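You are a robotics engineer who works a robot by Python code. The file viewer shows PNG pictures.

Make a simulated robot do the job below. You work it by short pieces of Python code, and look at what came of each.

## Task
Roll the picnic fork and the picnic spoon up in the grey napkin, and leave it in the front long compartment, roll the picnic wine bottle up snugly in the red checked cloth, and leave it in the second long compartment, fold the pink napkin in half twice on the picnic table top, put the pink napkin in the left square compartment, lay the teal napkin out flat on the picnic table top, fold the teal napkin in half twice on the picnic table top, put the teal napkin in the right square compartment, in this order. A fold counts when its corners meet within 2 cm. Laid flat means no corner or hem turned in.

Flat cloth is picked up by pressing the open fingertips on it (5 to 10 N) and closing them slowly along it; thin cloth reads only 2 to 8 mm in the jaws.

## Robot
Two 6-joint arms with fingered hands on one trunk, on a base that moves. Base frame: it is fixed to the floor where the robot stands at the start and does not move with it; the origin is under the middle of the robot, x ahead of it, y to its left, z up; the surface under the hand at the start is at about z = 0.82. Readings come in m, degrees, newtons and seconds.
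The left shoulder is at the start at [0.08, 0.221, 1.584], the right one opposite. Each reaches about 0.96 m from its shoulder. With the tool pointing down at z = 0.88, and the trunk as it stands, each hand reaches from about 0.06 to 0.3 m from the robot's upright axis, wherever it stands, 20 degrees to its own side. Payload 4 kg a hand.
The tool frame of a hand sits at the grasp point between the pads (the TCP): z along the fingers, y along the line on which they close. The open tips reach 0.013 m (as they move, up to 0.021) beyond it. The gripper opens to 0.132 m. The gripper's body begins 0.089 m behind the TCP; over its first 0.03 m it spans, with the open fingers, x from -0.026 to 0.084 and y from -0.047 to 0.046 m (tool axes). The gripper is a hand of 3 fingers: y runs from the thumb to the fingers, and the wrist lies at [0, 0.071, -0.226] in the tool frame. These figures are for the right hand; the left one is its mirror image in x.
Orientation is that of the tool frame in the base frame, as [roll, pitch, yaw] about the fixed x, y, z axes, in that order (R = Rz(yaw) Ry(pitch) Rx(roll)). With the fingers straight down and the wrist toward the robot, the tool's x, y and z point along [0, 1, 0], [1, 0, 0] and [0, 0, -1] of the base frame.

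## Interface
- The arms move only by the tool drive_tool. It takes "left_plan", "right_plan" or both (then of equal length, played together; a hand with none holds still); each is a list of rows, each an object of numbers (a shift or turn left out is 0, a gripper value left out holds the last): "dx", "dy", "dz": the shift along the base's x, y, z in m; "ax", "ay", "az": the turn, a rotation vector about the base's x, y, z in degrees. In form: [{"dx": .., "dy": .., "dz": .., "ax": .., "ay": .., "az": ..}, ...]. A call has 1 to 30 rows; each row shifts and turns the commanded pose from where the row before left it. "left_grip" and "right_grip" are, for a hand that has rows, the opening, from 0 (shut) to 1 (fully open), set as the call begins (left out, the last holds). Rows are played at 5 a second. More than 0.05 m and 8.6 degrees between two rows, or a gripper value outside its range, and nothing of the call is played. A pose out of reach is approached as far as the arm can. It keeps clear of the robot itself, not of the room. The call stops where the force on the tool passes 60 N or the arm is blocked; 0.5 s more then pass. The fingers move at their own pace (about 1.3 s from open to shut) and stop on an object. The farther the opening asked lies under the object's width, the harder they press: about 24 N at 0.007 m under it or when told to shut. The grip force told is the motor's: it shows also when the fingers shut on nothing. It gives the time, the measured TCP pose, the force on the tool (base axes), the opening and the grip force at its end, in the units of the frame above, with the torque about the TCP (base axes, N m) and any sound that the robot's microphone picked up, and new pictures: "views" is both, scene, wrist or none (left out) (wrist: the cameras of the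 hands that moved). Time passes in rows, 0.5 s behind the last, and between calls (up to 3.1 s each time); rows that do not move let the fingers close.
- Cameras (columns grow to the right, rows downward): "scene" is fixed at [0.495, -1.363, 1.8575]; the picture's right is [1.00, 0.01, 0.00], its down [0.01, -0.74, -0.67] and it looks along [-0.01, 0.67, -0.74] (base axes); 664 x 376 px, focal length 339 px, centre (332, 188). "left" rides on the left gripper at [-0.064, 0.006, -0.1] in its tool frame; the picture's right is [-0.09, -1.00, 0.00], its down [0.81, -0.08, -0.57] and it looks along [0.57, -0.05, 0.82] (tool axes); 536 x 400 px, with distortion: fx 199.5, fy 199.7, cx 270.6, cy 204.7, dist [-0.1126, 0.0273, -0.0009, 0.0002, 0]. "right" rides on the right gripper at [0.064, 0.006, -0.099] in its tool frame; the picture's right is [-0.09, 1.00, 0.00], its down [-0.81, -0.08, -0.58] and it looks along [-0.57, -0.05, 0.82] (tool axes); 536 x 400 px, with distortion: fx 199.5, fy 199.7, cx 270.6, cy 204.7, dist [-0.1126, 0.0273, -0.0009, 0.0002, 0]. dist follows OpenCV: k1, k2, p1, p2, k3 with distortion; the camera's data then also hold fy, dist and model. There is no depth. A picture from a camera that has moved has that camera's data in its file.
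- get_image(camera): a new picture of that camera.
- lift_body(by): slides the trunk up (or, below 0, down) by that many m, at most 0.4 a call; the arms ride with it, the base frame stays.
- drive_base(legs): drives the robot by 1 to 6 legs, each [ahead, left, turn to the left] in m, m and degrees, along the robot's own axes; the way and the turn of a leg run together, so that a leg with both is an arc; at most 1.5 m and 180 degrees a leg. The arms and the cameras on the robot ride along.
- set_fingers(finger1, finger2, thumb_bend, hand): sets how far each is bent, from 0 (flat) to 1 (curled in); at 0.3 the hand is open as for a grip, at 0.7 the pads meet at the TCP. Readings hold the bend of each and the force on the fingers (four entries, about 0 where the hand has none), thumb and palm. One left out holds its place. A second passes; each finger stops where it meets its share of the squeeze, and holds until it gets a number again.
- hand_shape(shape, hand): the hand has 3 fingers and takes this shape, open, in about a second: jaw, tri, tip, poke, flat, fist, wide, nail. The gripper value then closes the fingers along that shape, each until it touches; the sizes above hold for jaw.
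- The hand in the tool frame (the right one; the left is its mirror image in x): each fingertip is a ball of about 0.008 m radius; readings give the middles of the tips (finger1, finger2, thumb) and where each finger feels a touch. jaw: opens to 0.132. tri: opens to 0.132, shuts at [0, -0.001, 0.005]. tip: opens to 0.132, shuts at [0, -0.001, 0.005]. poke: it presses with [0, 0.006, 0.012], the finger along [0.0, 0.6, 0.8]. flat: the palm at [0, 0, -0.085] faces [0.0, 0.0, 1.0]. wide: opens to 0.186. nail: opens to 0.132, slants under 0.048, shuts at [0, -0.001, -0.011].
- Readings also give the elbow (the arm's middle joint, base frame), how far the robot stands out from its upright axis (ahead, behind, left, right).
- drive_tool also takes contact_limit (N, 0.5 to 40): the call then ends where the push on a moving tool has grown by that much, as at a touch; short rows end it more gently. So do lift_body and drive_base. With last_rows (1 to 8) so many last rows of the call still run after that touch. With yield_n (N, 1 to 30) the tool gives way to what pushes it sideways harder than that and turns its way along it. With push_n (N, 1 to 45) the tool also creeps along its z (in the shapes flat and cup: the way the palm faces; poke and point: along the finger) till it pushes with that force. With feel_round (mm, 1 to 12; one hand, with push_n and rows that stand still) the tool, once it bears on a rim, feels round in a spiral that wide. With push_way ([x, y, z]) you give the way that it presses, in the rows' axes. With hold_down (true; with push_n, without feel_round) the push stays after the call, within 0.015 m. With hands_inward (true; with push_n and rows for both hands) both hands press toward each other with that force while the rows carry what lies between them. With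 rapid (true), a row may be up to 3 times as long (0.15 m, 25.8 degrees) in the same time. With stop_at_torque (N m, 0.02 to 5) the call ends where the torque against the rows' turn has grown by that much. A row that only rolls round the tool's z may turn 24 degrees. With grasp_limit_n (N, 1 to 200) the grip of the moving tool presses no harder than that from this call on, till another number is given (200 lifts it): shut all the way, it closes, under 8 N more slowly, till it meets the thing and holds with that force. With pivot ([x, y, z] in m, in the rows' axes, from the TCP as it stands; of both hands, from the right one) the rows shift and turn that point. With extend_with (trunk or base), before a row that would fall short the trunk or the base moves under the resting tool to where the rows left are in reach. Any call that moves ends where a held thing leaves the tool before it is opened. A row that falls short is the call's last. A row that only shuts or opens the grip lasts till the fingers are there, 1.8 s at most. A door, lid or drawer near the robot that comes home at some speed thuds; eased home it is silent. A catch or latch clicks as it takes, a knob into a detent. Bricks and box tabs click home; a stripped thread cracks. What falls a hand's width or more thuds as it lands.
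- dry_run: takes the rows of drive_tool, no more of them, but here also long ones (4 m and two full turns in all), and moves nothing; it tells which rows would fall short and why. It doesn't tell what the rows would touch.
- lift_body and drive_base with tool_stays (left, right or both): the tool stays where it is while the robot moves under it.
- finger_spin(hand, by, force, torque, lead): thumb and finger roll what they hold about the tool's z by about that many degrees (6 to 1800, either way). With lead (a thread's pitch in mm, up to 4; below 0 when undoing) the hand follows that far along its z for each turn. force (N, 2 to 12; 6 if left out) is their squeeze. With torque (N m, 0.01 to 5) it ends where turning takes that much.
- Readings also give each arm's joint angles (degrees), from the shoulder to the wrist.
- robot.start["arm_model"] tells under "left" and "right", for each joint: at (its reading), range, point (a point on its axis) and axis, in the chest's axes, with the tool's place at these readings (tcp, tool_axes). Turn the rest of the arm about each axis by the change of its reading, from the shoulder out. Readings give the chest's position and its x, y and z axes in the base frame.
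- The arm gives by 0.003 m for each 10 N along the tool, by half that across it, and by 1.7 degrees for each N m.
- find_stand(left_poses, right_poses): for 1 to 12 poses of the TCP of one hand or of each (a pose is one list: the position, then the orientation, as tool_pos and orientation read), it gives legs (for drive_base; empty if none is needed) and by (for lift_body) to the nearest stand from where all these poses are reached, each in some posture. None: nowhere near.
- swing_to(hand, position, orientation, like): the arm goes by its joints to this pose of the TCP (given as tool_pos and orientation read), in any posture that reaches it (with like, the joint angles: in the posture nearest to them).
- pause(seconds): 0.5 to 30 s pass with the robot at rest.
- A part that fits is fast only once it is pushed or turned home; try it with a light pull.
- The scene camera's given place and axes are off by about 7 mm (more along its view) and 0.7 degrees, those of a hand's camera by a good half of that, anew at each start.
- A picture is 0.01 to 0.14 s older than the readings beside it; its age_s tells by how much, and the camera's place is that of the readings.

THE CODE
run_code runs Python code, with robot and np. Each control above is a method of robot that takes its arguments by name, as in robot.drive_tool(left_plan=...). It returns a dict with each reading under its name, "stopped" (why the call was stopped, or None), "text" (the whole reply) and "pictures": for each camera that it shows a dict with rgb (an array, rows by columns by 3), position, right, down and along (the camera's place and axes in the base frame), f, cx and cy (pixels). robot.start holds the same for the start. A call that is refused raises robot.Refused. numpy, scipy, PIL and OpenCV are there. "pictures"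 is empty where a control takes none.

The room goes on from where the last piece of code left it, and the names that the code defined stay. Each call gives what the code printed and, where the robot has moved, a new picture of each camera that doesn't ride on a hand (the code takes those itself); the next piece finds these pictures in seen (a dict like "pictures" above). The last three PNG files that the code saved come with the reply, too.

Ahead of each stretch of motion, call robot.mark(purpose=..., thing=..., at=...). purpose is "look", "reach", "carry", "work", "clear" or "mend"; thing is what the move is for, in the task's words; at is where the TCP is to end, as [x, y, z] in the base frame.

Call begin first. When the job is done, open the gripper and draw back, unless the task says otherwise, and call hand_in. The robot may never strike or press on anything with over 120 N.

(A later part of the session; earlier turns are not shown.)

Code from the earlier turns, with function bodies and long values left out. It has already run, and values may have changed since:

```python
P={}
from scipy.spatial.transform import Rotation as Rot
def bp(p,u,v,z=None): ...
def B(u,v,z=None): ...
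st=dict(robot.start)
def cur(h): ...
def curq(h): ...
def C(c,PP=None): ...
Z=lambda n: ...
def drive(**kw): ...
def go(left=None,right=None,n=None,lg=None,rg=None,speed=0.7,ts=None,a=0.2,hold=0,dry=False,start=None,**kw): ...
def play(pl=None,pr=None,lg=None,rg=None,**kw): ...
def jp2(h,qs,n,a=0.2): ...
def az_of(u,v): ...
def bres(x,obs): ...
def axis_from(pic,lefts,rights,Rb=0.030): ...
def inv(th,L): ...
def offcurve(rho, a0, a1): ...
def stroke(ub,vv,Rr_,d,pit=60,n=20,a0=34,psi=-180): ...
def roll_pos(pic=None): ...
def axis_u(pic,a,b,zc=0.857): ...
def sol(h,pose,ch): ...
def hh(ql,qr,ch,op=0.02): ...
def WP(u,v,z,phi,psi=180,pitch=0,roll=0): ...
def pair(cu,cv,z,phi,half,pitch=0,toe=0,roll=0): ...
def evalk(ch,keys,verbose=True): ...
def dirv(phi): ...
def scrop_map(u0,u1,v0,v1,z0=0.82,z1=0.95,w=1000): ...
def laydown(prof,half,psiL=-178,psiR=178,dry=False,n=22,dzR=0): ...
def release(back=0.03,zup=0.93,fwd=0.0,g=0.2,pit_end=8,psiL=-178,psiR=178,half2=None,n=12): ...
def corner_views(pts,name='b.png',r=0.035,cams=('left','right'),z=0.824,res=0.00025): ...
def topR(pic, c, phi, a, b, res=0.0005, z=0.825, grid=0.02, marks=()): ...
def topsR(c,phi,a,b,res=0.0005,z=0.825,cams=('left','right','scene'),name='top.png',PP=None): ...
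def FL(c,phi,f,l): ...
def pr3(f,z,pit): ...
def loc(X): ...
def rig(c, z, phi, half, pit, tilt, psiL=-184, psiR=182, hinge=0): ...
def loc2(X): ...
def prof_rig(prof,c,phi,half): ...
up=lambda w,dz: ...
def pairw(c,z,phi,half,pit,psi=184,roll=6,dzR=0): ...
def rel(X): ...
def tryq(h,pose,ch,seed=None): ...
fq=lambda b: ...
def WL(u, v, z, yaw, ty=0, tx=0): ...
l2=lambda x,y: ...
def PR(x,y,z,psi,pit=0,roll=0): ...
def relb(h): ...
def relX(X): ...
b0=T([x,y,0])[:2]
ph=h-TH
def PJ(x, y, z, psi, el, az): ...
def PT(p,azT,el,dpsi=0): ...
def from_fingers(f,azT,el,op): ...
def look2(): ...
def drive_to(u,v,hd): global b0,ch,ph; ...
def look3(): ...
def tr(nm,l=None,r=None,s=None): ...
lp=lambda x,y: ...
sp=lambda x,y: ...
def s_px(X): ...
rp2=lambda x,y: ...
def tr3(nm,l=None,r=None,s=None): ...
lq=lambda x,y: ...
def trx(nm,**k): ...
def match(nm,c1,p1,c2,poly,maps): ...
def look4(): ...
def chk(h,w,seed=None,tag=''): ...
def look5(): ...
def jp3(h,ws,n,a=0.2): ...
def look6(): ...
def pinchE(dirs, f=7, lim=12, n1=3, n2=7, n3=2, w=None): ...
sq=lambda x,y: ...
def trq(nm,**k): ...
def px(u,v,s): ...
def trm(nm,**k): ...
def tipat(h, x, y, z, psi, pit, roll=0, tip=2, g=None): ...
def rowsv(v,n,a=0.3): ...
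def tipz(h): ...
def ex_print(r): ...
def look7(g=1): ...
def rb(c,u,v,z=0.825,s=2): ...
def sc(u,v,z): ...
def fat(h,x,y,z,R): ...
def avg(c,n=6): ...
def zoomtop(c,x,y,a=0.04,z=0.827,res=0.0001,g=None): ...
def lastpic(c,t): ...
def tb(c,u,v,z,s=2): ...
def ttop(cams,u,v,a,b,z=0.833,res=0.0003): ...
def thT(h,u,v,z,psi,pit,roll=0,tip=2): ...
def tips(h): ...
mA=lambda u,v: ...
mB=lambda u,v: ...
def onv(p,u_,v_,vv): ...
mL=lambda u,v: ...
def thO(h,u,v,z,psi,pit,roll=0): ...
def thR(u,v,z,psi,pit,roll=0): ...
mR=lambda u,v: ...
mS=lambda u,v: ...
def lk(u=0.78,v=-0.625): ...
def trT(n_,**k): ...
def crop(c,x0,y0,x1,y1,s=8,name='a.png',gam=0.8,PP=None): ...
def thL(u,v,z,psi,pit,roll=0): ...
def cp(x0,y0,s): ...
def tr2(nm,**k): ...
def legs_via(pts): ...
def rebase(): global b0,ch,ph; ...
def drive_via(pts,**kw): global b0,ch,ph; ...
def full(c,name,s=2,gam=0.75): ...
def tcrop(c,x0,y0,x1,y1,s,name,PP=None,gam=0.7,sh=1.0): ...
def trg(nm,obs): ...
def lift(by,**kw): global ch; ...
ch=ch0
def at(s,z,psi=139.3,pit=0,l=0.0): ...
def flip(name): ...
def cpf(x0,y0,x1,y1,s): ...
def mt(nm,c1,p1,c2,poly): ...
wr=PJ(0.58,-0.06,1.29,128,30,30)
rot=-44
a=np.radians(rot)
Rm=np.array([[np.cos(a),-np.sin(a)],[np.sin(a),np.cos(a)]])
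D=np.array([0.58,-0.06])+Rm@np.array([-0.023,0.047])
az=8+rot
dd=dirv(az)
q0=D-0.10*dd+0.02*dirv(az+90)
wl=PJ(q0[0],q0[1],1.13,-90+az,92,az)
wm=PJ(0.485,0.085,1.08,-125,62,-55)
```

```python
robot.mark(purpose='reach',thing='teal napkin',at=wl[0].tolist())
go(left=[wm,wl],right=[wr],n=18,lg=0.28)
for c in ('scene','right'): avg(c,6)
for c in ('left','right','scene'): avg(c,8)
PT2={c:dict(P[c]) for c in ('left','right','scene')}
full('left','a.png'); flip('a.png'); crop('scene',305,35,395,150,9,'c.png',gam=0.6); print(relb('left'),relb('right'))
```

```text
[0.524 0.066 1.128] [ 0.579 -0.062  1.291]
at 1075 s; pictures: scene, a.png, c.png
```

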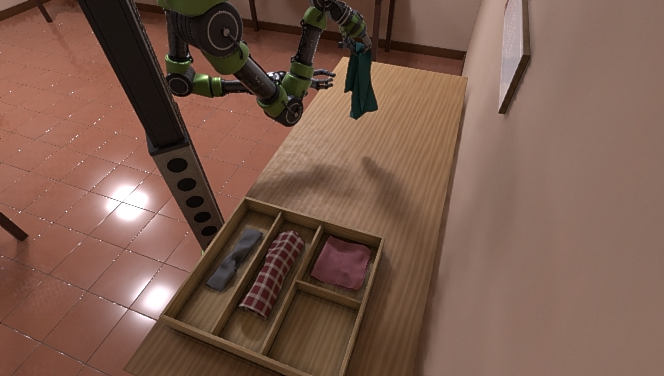

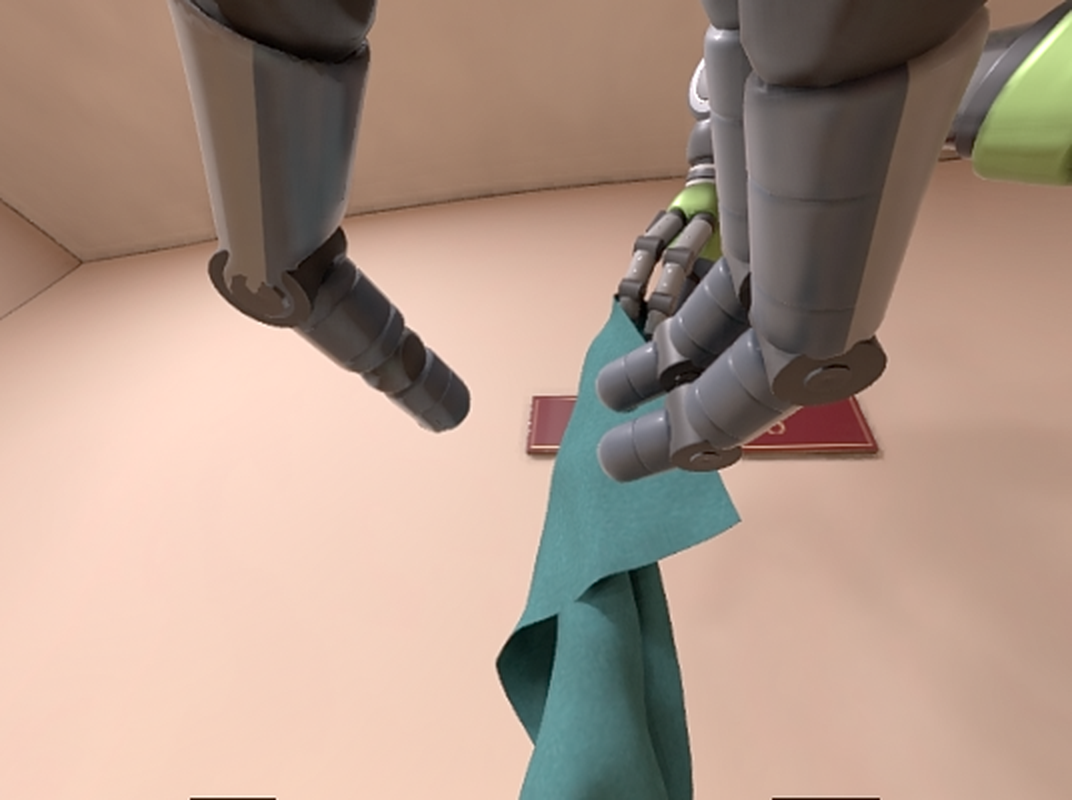

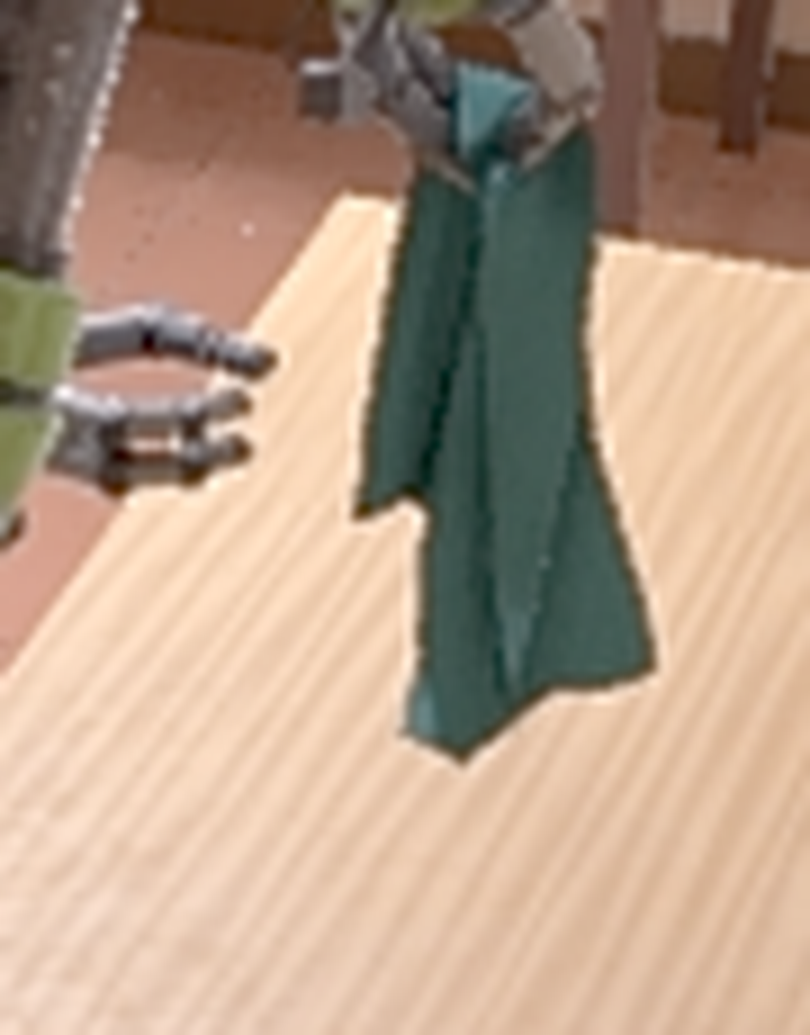

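```python
Lg=cpf(0,0,536,400,2); Se=cp(305,35,9); cL=C('left'); cS=C('scene')
D1=trg('D1',[(cL,*Lg(741,520)),(cS,*Se(355,519))])
for q in ((380,507),(408,494)):
    mt('hem2',cS,Se(*q),cL,[Lg(741,520),Lg(660,558),Lg(600,580),Lg(575,600)])
mt('hem1',cL,Lg(720,475),cS,[Se(355,519),Se(375,380),Se(410,180)])
for z in (1.11,1.12):
    print([relX(bp(cL,*Lg(*q),z)) for q in ((741,520),(700,540),(660,558),(600,580),(575,600))])
print(relX(np.array(cL['position'])))
full('right','b.png')
```

```text
D1 [ 0.561 -0.032  1.128] rel [ 0.529 -0.048  1.128] [0.005 0.005]
hem2 T [0.554 0.028 1.099] rel [ 0.566 -0.001  1.099] 0.0063 s 2.01
hem2 T [0.567 0.029 1.104] rel [ 0.576 -0.009  1.104] 0.0117 s 2.01
hem1 T [ 0.562 -0.029  1.145] rel [ 0.531 -0.046  1.145] 0.0001 s 0.2
[array([ 0.509, -0.013,  1.11 ]), array([ 0.531, -0.022,  1.11 ]), array([ 0.559, -0.033,  1.11 ]), array([ 0.612, -0.049,  1.11 ]), array([ 0.673, -0.085,  1.11 ])]
[array([ 0.522, -0.039,  1.12 ]), array([ 0.549, -0.05 ,  1.12 ]), array([ 0.582, -0.063,  1.12 ]), array([ 0.646, -0.083,  1.12 ]), array([ 0.719, -0.126,  1.12 ])]
[0.445 0.116 1.061]
at 1075 s; pictures: b.png
```

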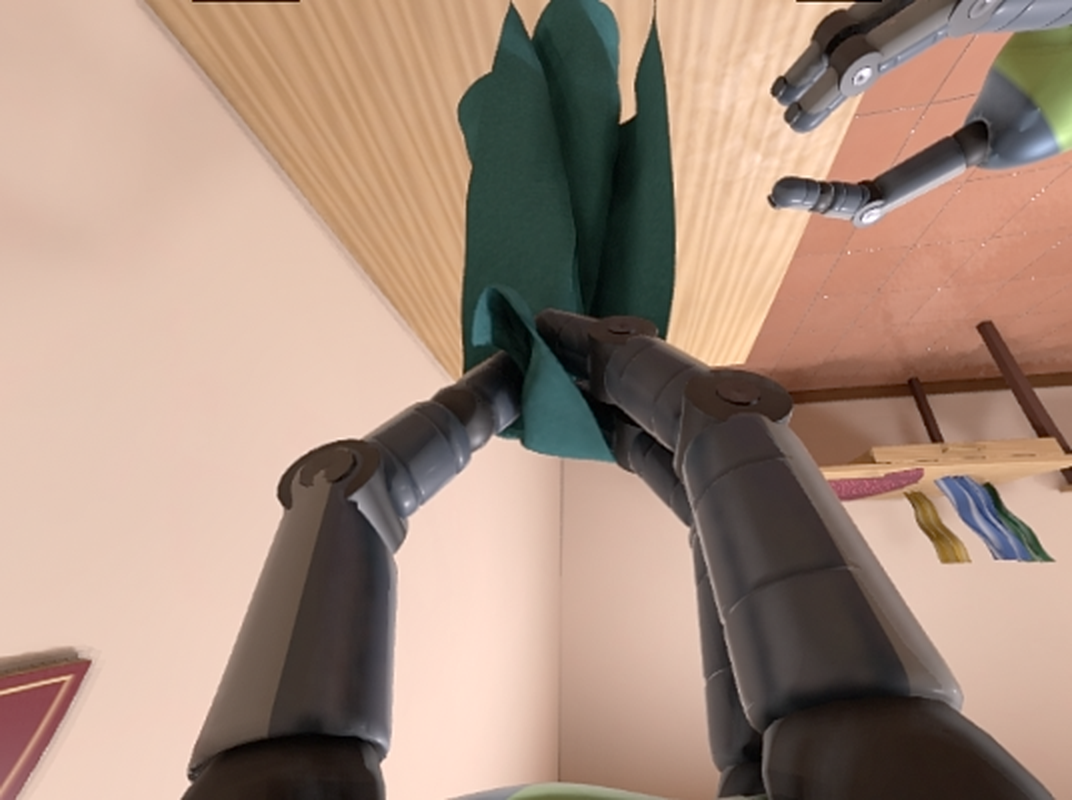

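```python
cR=C('right'); Rg=cp(0,0,2)
trg('D1',[(cL,*Lg(741,520)),(cR,*Rg(655,-3))])
trg('D1',[(cL,*Lg(741,520)),(cR,*Rg(655,-3)),(cS,*Se(355,519))])
poly=[Lg(741,520),Lg(660,558),Lg(600,580),Lg(575,600),Lg(515,628)]
for q in ((648,45),(637,75),(635,115),(622,125)): mt('hem2',cR,Rg(*q),cL,poly)
tcrop('right',290,0,350,90,11,'b.png',gam=0.8)
```

```text
D1 [ 0.555 -0.032  1.122] rel [ 0.524 -0.044  1.122] [0. 0.]
D1 [ 0.559 -0.032  1.127] rel [ 0.527 -0.046  1.127] [0.004 0.003 0.006]
hem2 T [ 0.557 -0.011  1.113] rel [ 0.54  -0.031  1.113] 0.0001 s 0.6
hem2 T [0.562 0.004 1.107] rel [ 0.555 -0.024  1.107] 0.0001 s 1.09
hem2 T [0.563 0.032 1.093] rel [ 0.575 -0.005  1.093] 0.0 s 2.53
hem2 T [0.57  0.038 1.09 ] rel [ 0.585 -0.006  1.09 ] 0.0001 s 3.06
at 1075 s; pictures: b.png
```

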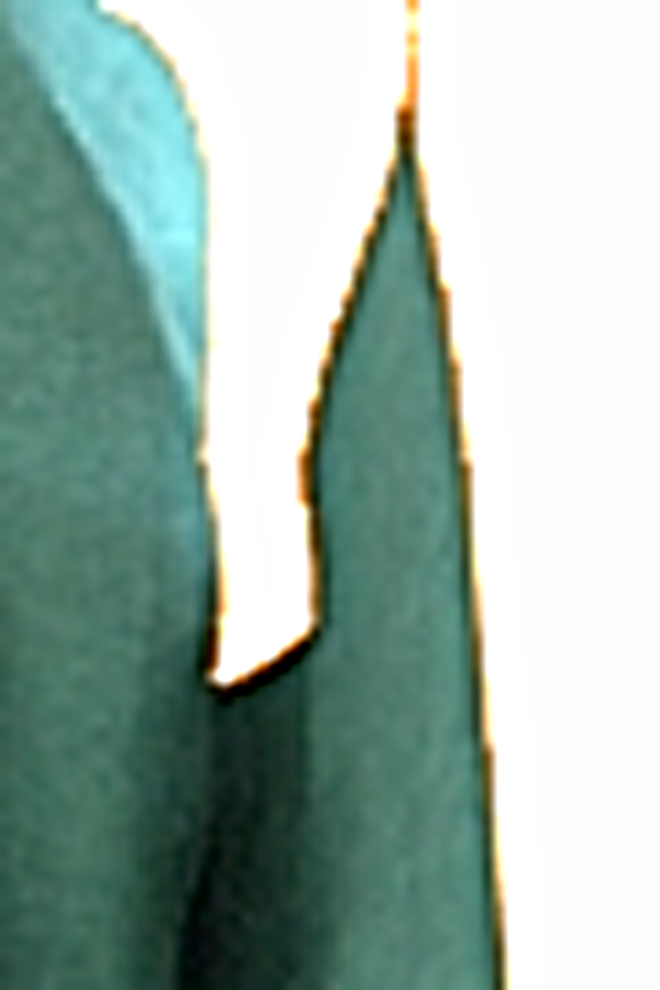

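```python
def yawed(w,deg,x,y,z):
    q=FL(b0,ph,x,y); return (B(q[0],q[1],z),Rot.from_rotvec([0,0,np.radians(deg)]).as_matrix()@w[1])
w0=cur('right'); wlc=cur('left')
for rot in (-40,-55,-70):
    for x,y,z in ((0.58,-0.06,1.29),(0.60,-0.09,1.25),(0.62,-0.10,1.25)):
        print(rot,x,y,z,end=' '); evalk(ch,[(wlc,yawed(w0,rot,x,y,z))])
```

```text
-40 0.58 -0.06 1.29      [-20, -22, 110, -97, -24, 9] [-33, 31, 111, -69, -115, -95] X0.054 hh 0.131
-40 0.6 -0.09 1.25      [-20, -22, 110, -97, -24, 9] [-28, 27, 109, -63, -115, -90] X0.022 hh 0.138
-40 0.62 -0.1 1.25      [-20, -22, 110, -97, -24, 9] [-26, 29, 107, -61, -115, -90] X0.009 hh 0.137
-55 0.58 -0.06 1.29      [-20, -22, 110, -97, -24, 9] [-34, 36, 103, -77, -115, -87] X0.110 hh 0.123
-55 0.6 -0.09 1.25      [-20, -22, 110, -97, -24, 9] [-30, 32, 102, -70, -115, -81] X0.082 hh 0.125
-55 0.62 -0.1 1.25      [-20, -22, 110, -97, -24, 9] [-27, 33, 99, -68, -115, -80] X0.069 hh 0.125
-70 0.58 -0.06 1.29      [-20, -22, 110, -97, -24, 9] [-35, 40, 95, -82, -115, -78] X0.172 hh 0.121
-70 0.6 -0.09 1.25      [-20, -22, 110, -97, -24, 9] [-30, 36, 94, -74, -115, -72] X0.146 hh 0.118
-70 0.62 -0.1 1.25      [-20, -22, 110, -97, -24, 9] [-28, 38, 90, -72, -115, -70] X0.133 hh 0.120
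at 1075 s; pictures: none, as the robot has not moved
```

```python
for rot,x,y,z in ((-25,0.62,0.0,1.25),(-30,0.64,-0.02,1.24),(-30,0.64,0.03,1.24),(-35,0.65,-0.04,1.22)):
    wr=yawed(w0,rot,x,y,z); a=np.radians(rot); Rm=np.array([[np.cos(a),-np.sin(a)],[np.sin(a),np.cos(a)]])
    D=np.array([x,y])+Rm@np.array([0.524-0.579,-0.044+0.062]); zD=z-0.169
    for az in (-5,-18):
        dd=dirv(az); q=D+0.025*dd; q0=D-0.06*dd
        print(rot,x,y,z,az,np.round(D,3)); evalk(ch,[(PJ(q[0],q[1],zD+0.012,-90+az,92,az),wr),(PJ(q0[0],q0[1],zD+0.012,-90+az,92,az),wr)])
```

```text
-25 0.62 0.0 1.25 -5 [0.578 0.04 ]
     [-39, 0, 84, -93, -74, 7] [-34, 31, 103, -57, -111, -91] hh 0.062
     [-48, -10, 95, -92, -83, 7] [-34, 31, 103, -57, -111, -91] hh 0.037
-25 0.62 0.0 1.25 -18 [0.578 0.04 ]
     [-33, -5, 90, -95, -56, 9] [-34, 31, 103, -57, -111, -91] hh 0.083
     [-39, -17, 101, -95, -61, 10] [-34, 31, 103, -57, -111, -91] hh 0.078
-30 0.64 -0.02 1.24 -5 [0.601 0.023]
     [-39, 5, 77, -94, -74, 10] [-32, 32, 99, -57, -111, -87] hh 0.076
     [-47, -6, 89, -92, -82, 8] [-32, 32, 99, -57, -111, -87] hh 0.046
-30 0.64 -0.02 1.24 -18 [0.601 0.023]
     [-34, -1, 83, -97, -56, 11] [-32, 32, 99, -57, -111, -87] hh 0.091
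     [-38, -13, 95, -96, -61, 11] [-32, 32, 99, -57, -111, -87] hh 0.082
-30 0.64 0.03 1.24 -5 [0.601 0.073]
     [-33, 0, 82, -94, -68, 10] [-36, 36, 92, -58, -113, -82] hh 0.094
     [-40, -11, 94, -93, -76, 9] [-36, 36, 92, -58, -113, -82] hh 0.069
-30 0.64 0.03 1.24 -18 [0.601 0.073]
     [-27, -4, 87, -98, -49, 12] [-36, 36, 92, -58, -113, -82] hh 0.107
     [-29, -17, 99, -98, -52, 13] [-36, 36, 92, -58, -113, -82] hh 0.109
-35 0.65 -0.04 1.22 -5 [0.615 0.006]
     [-39, 9, 68, -95, -75, 15] [-30, 32, 96, -58, -112, -82] hh 0.087
     [-47, -2, 81, -93, -82, 12] [-30, 32, 96, -58, -112, -82] hh 0.061
-35 0.65 -0.04 1.22 -18 [0.615 0.006]
     [-35, 4, 75, -99, -58, 16] [-30, 32, 96, -58, -112, -82] hh 0.103
     [-39, -9, 88, -97, -62, 14] [-30, 32, 96, -58, -112, -82] hh 0.092
at 1075 s; pictures: none, as the robot has not moved
```

```python
wr=yawed(w0,-35,0.65,-0.04,1.225); az=-15; D=np.array([0.615,0.006]); q0=D-0.08*dirv(az)
wl=PJ(q0[0],q0[1],1.07,-90+az,92,az)
robot.mark(purpose='reach',thing='teal napkin',at=wl[0].tolist())
go(left=[wl],right=[wr],n=12)
for c in ('scene','right'): avg(c,6)
for c in ('left','right','scene'): avg(c,6)
full('left','a.png'); flip('a.png'); full('right','b.png'); crop('scene',305,35,395,150,9,'c.png',gam=0.6); print(relb('left'),relb('right'))
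```

```text
[0.539 0.027 1.071] [ 0.65  -0.04   1.225]
at 1079 s; pictures: scene, a.png, b.png, c.png
```

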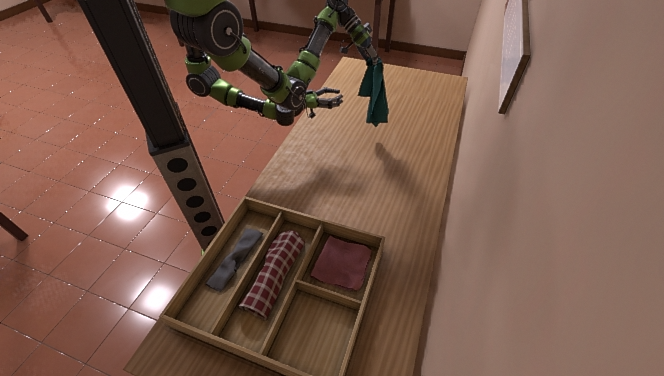

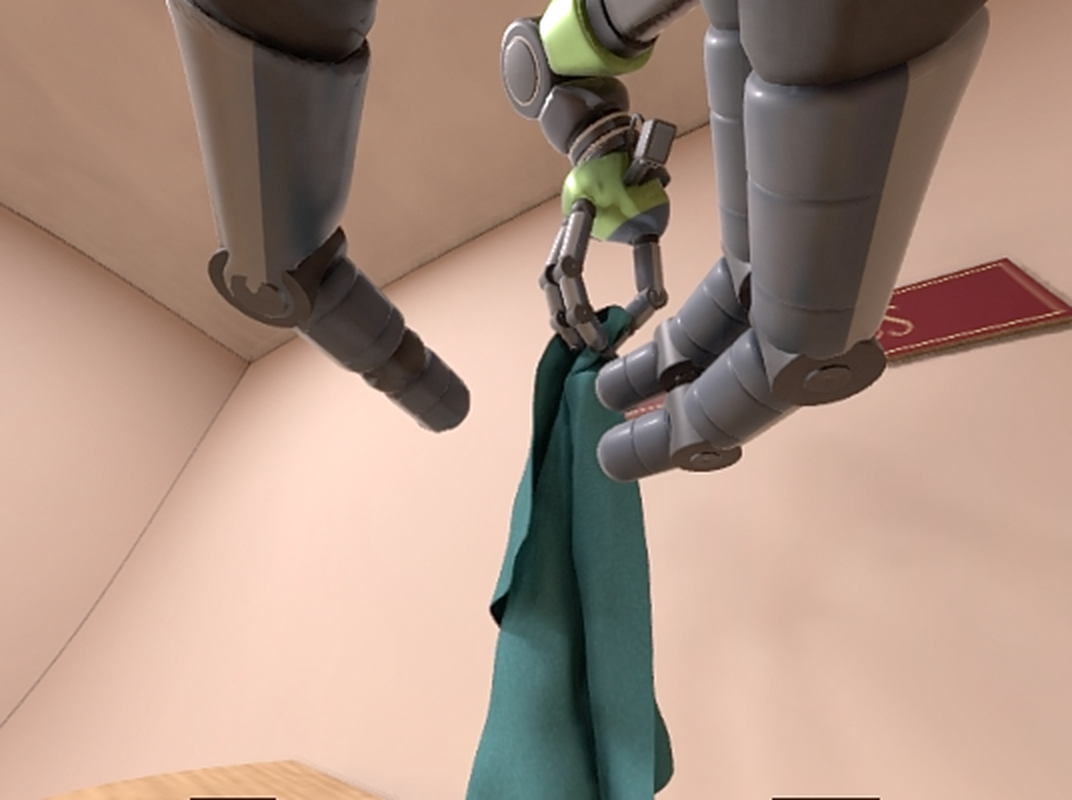

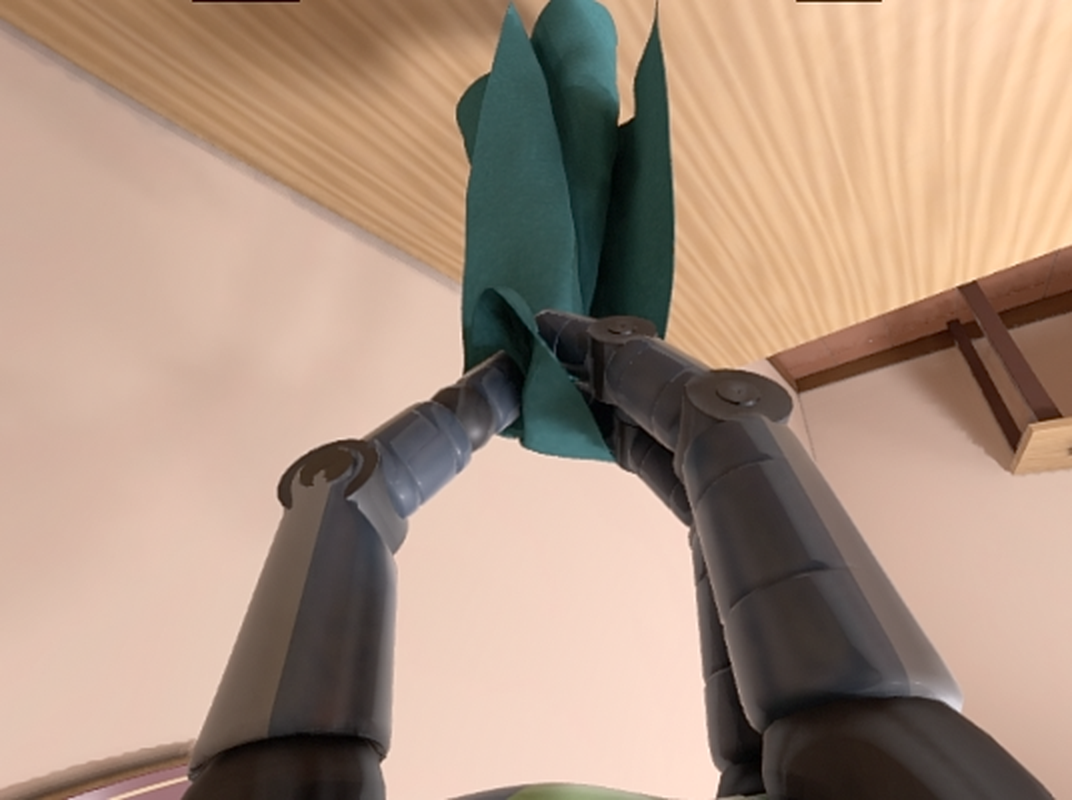

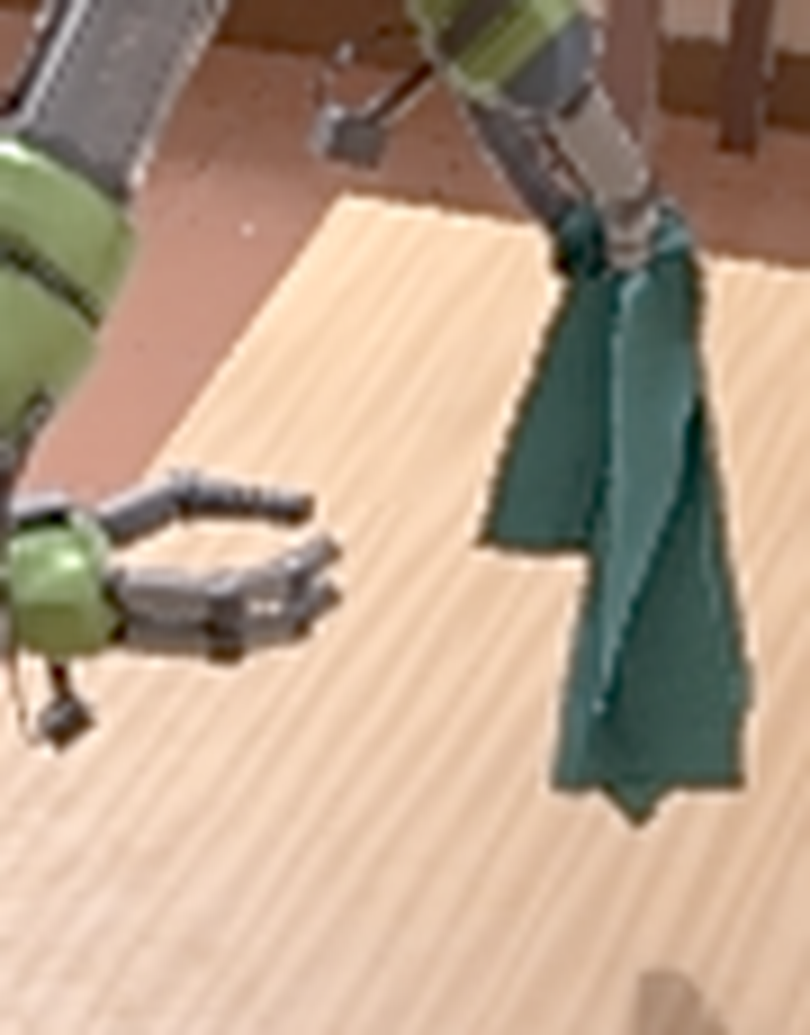

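```python
tcrop('left',240,70,310,200,8,'a.png',sh=0.6,gam=0.8); flip('a.png')
cL,cR,cS=C('left'),C('right'),C('scene')
X=trg('D1',[(cR,*Rg(657,-3)),(cS,*Se(477,546))])
for q in ((513,560),(515,545),(510,580)): trg('D1',[(cL,*Lg(*q)),(cR,*Rg(657,-3))])
```

```text
D1 [0.585 0.066 1.065] rel [0.615 0.003 1.065] [0.005 0.005]
D1 [0.582 0.071 1.043] rel [0.617 0.008 1.043] [0. 0.]
D1 [0.582 0.069 1.049] rel [0.615 0.008 1.049] [0.001 0.001]
D1 [0.583 0.073 1.036] rel [0.619 0.009 1.036] [0.001 0.001]
at 1079 s; pictures: a.png
```

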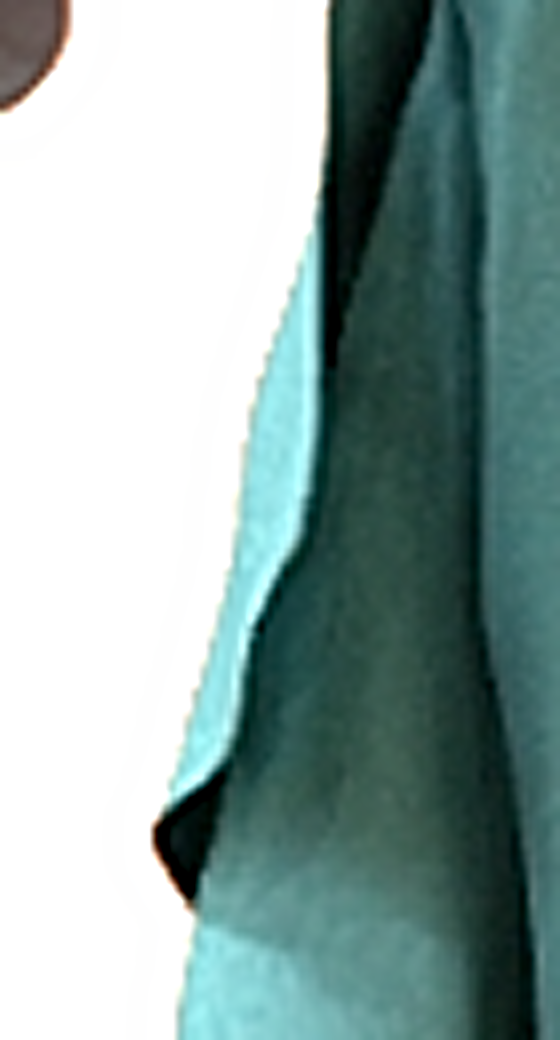

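```python
az=-10; wl=PJ(0.636,0.005,1.069,-90+az,94,az)
robot.mark(purpose='reach',thing='teal napkin',at=wl[0].tolist())
go(left=[PJ(0.595,0.010,1.069,-90+az,93,az),wl],n=7,lg=0.24)
avg('left',3); avg('scene',6); tcrop('left',190,90,350,270,5,'a.png',sh=0.6,gam=0.8); flip('a.png'); crop('scene',325,55,395,135,11,'c.png',gam=0.6)
```

```text
at 1081 s; pictures: scene, a.png, c.png
```

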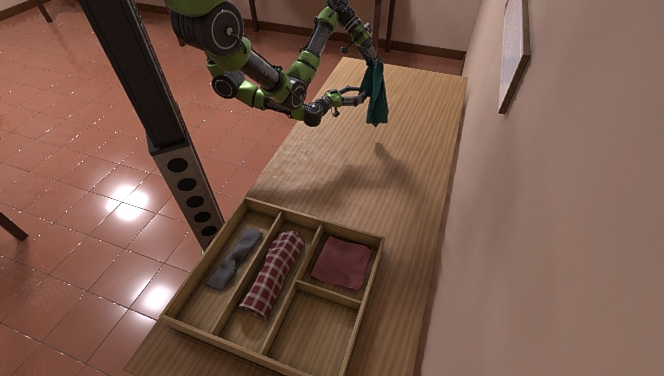

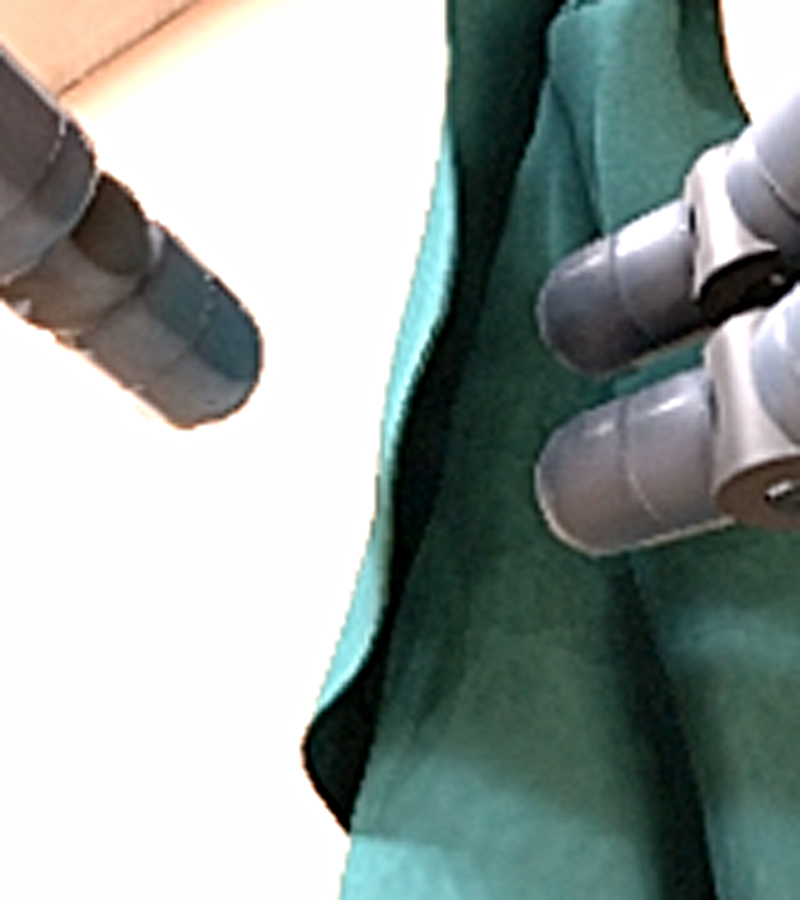

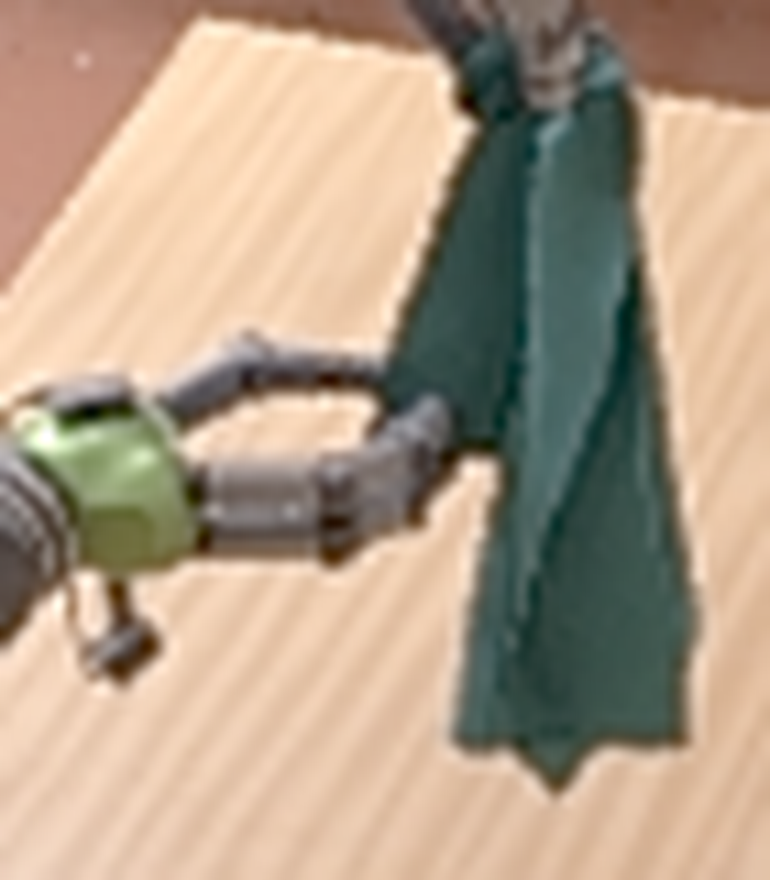

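```python
robot.mark(purpose='work',thing='teal napkin',at=cur('left')[0].tolist())
drive(left_plan=Z(3),left_grip=0,grasp_limit_n=14)
print(st['left_opening'],st['left_grip_force'],st['left_fingertips'])
avg('left',4); tcrop('left',190,90,350,270,5,'a.png',sh=0.6,gam=0.8); flip('a.png')
# plan: left goes up to hang the napkin by this corner, right comes down beside it and lets go
wl=PR(0.52,0.13,1.31,-180,22)
for w2 in (PJ(0.60,-0.10,1.20,110,30,0),PJ(0.55,-0.12,1.15,140,40,50),PJ(0.52,-0.12,1.02,145,55,80)):
    evalk(ch,[(wl,w2)])
```

```text
0.0 14.3 [[-0.0117, 0.0029, 0.0064], [0.0126, 0.0043, 0.0059], [-0.0007, -0.0057, 0.0052]]
     [-18, 18, 142, -16, -99, -172] X0.010 [-26, 17, 114, -54, -100, -99] hh 0.062
     [-18, 18, 142, -16, -99, -172] X0.010 [-6, -2, 128, -7, -72, -120] hh 0.221
     [-18, 18, 142, -16, -99, -172] X0.010 [9, -5, 104, 31, -62, -141] hh 0.271
at 1083 s; pictures: scene, a.png
```

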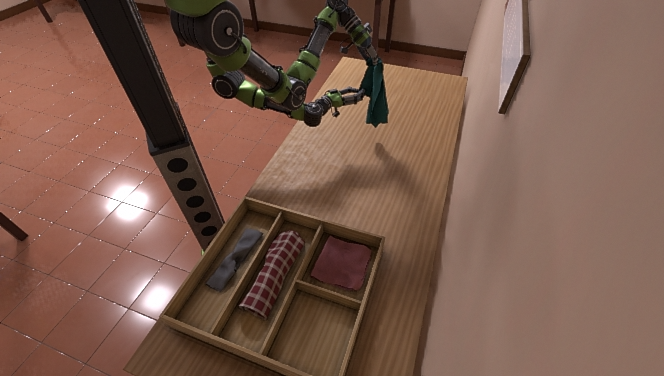

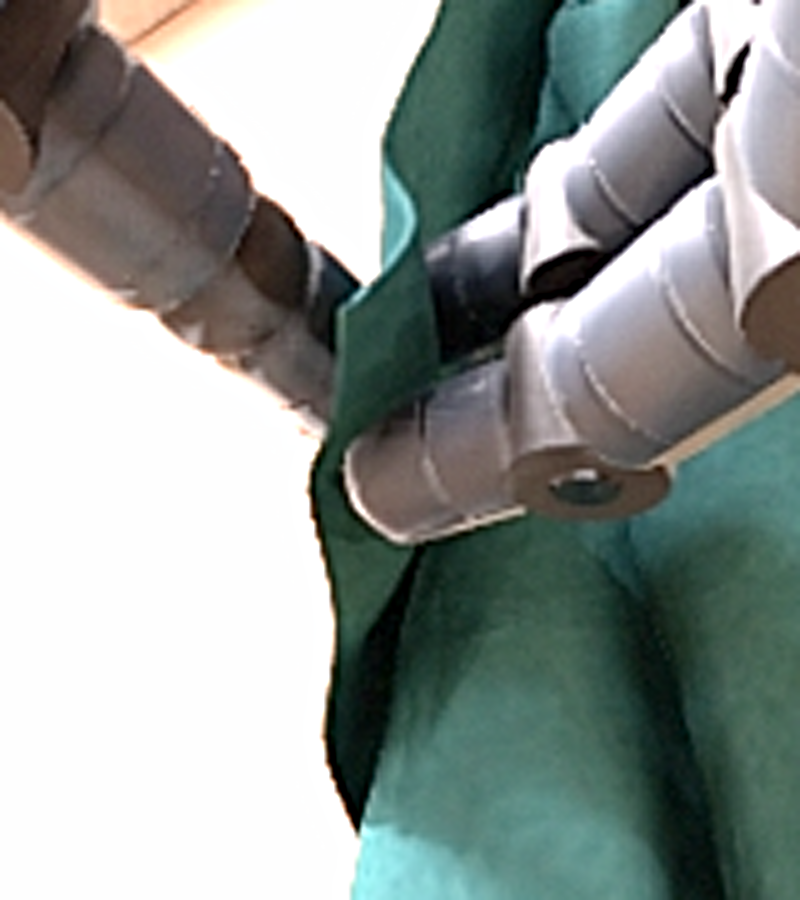

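```python
L=[PJ(0.625,0.06,1.10,-103,85,-12),PJ(0.60,0.095,1.19,-130,52,-10),PJ(0.55,0.095,1.31,-168,24,-5)]
Rr=[PJ(0.625,-0.04,1.22,112,32,30),PJ(0.60,-0.04,1.215,128,42,60),PJ(0.575,-0.02,1.215,138,52,72)]
evalk(ch,list(zip(L,Rr))); print([round(float(np.linalg.norm(a[0]-b[0])),3) for a,b in zip(L,Rr)], np.linalg.norm(cur('left')[0]-cur('right')[0]))
go(left=L,right=Rr,n=20,dry=True)
```

```text
[-31, -3, 93, -86, -59, -6] [-24, 23, 111, -38, -102, -96] hh 0.081
     [-26, 0, 122, -56, -66, -89] [-14, 16, 119, -10, -94, -104] hh 0.068
     [-23, 20, 135, -27, -95, -160] [-10, 12, 121, 7, -86, -108] hh 0.084
[0.156, 0.137, 0.151] 0.1627518970703569
left n 20 ik err 0.0001 margin 11.1 maxdq 12.0 end [ -22.   20.  136.  -26.  -96. -161.]
right n 20 ik err 0.0001 margin 3.2 maxdq 4.4 end [ -11.   12.  122.    6.  -86. -108.]
every row is in reach
at 1084 s; pictures: scene
```

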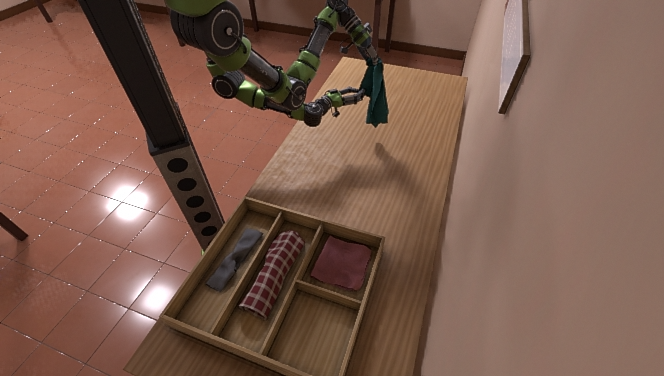

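```python
robot.mark(purpose='work',thing='teal napkin',at=L[-1][0].tolist())
go(left=L,right=Rr,n=18)
print(st['left_force'],st['right_force'])
avg('left',3); avg('right',3); avg('scene',6); full('left','a.png',1.5); full('right','b.png',1.5); crop('scene',305,15,405,150,7,'c.png',gam=0.6)
```

```text
[0.3, 0.0, 0.6] [0.0, -0.7, -0.2]
at 1089 s; pictures: scene, a.png, b.png, c.png
```

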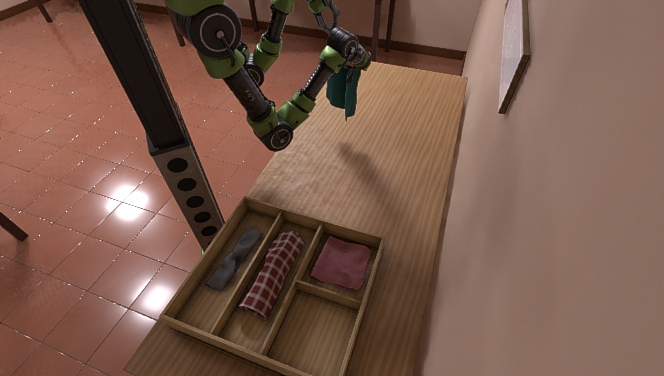

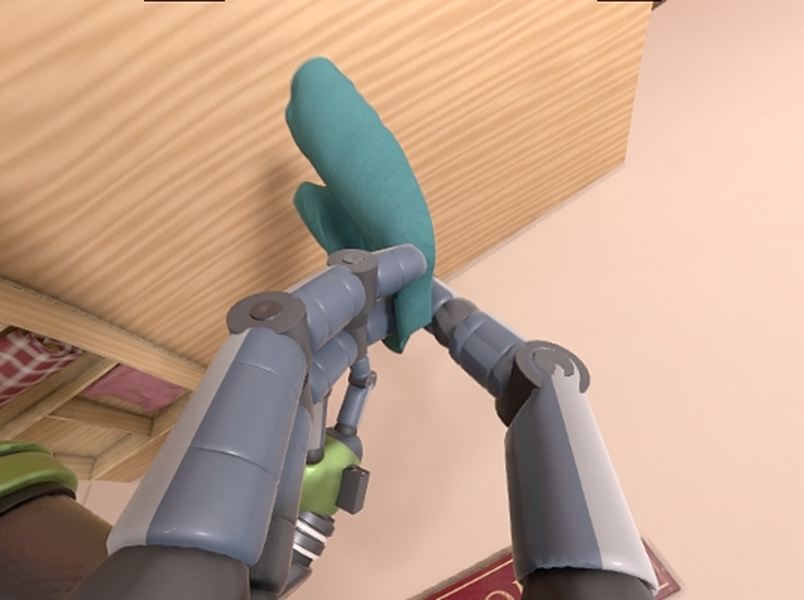

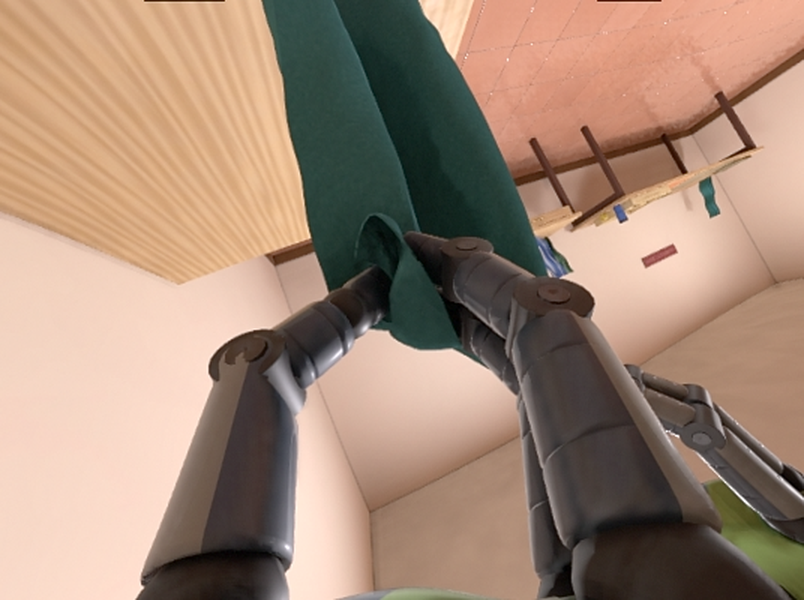

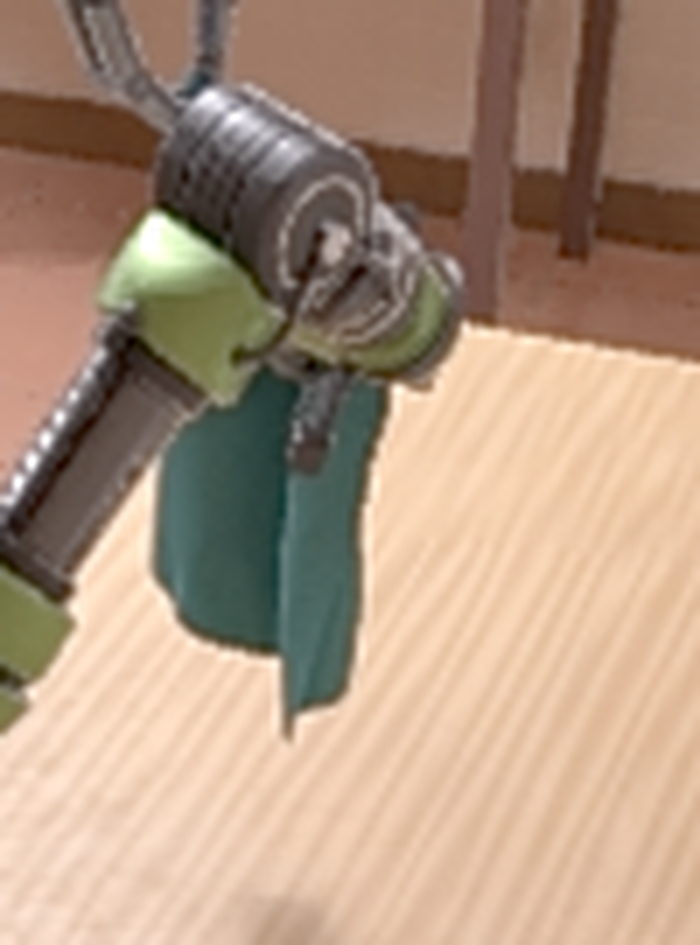

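```python
wr=PJ(0.52,-0.13,1.03,145,58,78)
robot.mark(purpose='clear',thing='teal napkin',at=wr[0].tolist())
go(right=[PJ(0.568,-0.04,1.215,138,52,72),PJ(0.55,-0.11,1.17,141,54,75),wr],rg=0.45,n=11,ts=[0.3,0.6,1.0])
for c in ('scene','right'): avg(c,6)
for c in ('left','right','scene'): avg(c,6)
PT3={c:dict(P[c]) for c in ('left','right','scene')}
full('left','a.png',1.5); full('right','b.png',2); flip('b.png'); crop('scene',295,15,395,150,7,'c.png',gam=0.6)
```

```text
Traceback (most recent call last):
  File "code461", line 3, in <module>
    go(right=[PJ(0.568,-0.04,1.215,138,52,72),PJ(0.55,-0.11,1.17,141,54,75),wr],rg=0.45,n=11,ts=[0.3,0.6,1.0])
    ~~^^^^^^^^^^^^^^^^^^^^^^^^^^^^^^^^^^^^^^^^^^^^^^^^^^^^^^^^^^^^^^^^^^^^^^^^^^^^^^^^^^^^^^^^^^^^^^^^^^^^^^^^
  File "code22", line 16, in go
    ps=mk(n);args={};bad=False
  File "code22", line 11, in mk
    def mk(n):return {h:cpath(S0[h],w,n,ts,a) for h,w in wp.items()}
                        ~~~~~^^^^^^^^^^^^^^^^
  File "code13", line 12, in cpath
    f=PchipInterpolator(ts,Pt,axis=0);sl=Slerp(ts,Rs)
ValueError: The length of `y` along `axis`=0 doesn't match the length of `x`
at 1089 s; pictures: none, as the robot has not moved
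```

```python
go(right=[PJ(0.568,-0.04,1.215,138,52,72),PJ(0.55,-0.11,1.17,141,54,75),wr],rg=0.45,n=11,ts=[0,0.3,0.6,1.0])
for c in ('scene','right'): avg(c,6)
for c in ('left','right','scene'): avg(c,6)
PT3={c:dict(P[c]) for c in ('left','right','scene')}
full('left','a.png',1.5); full('right','b.png',2); flip('b.png'); crop('scene',295,15,395,150,7,'c.png',gam=0.6)
```

```text
at 1095 s; pictures: scene, a.png, b.png, c.png
```

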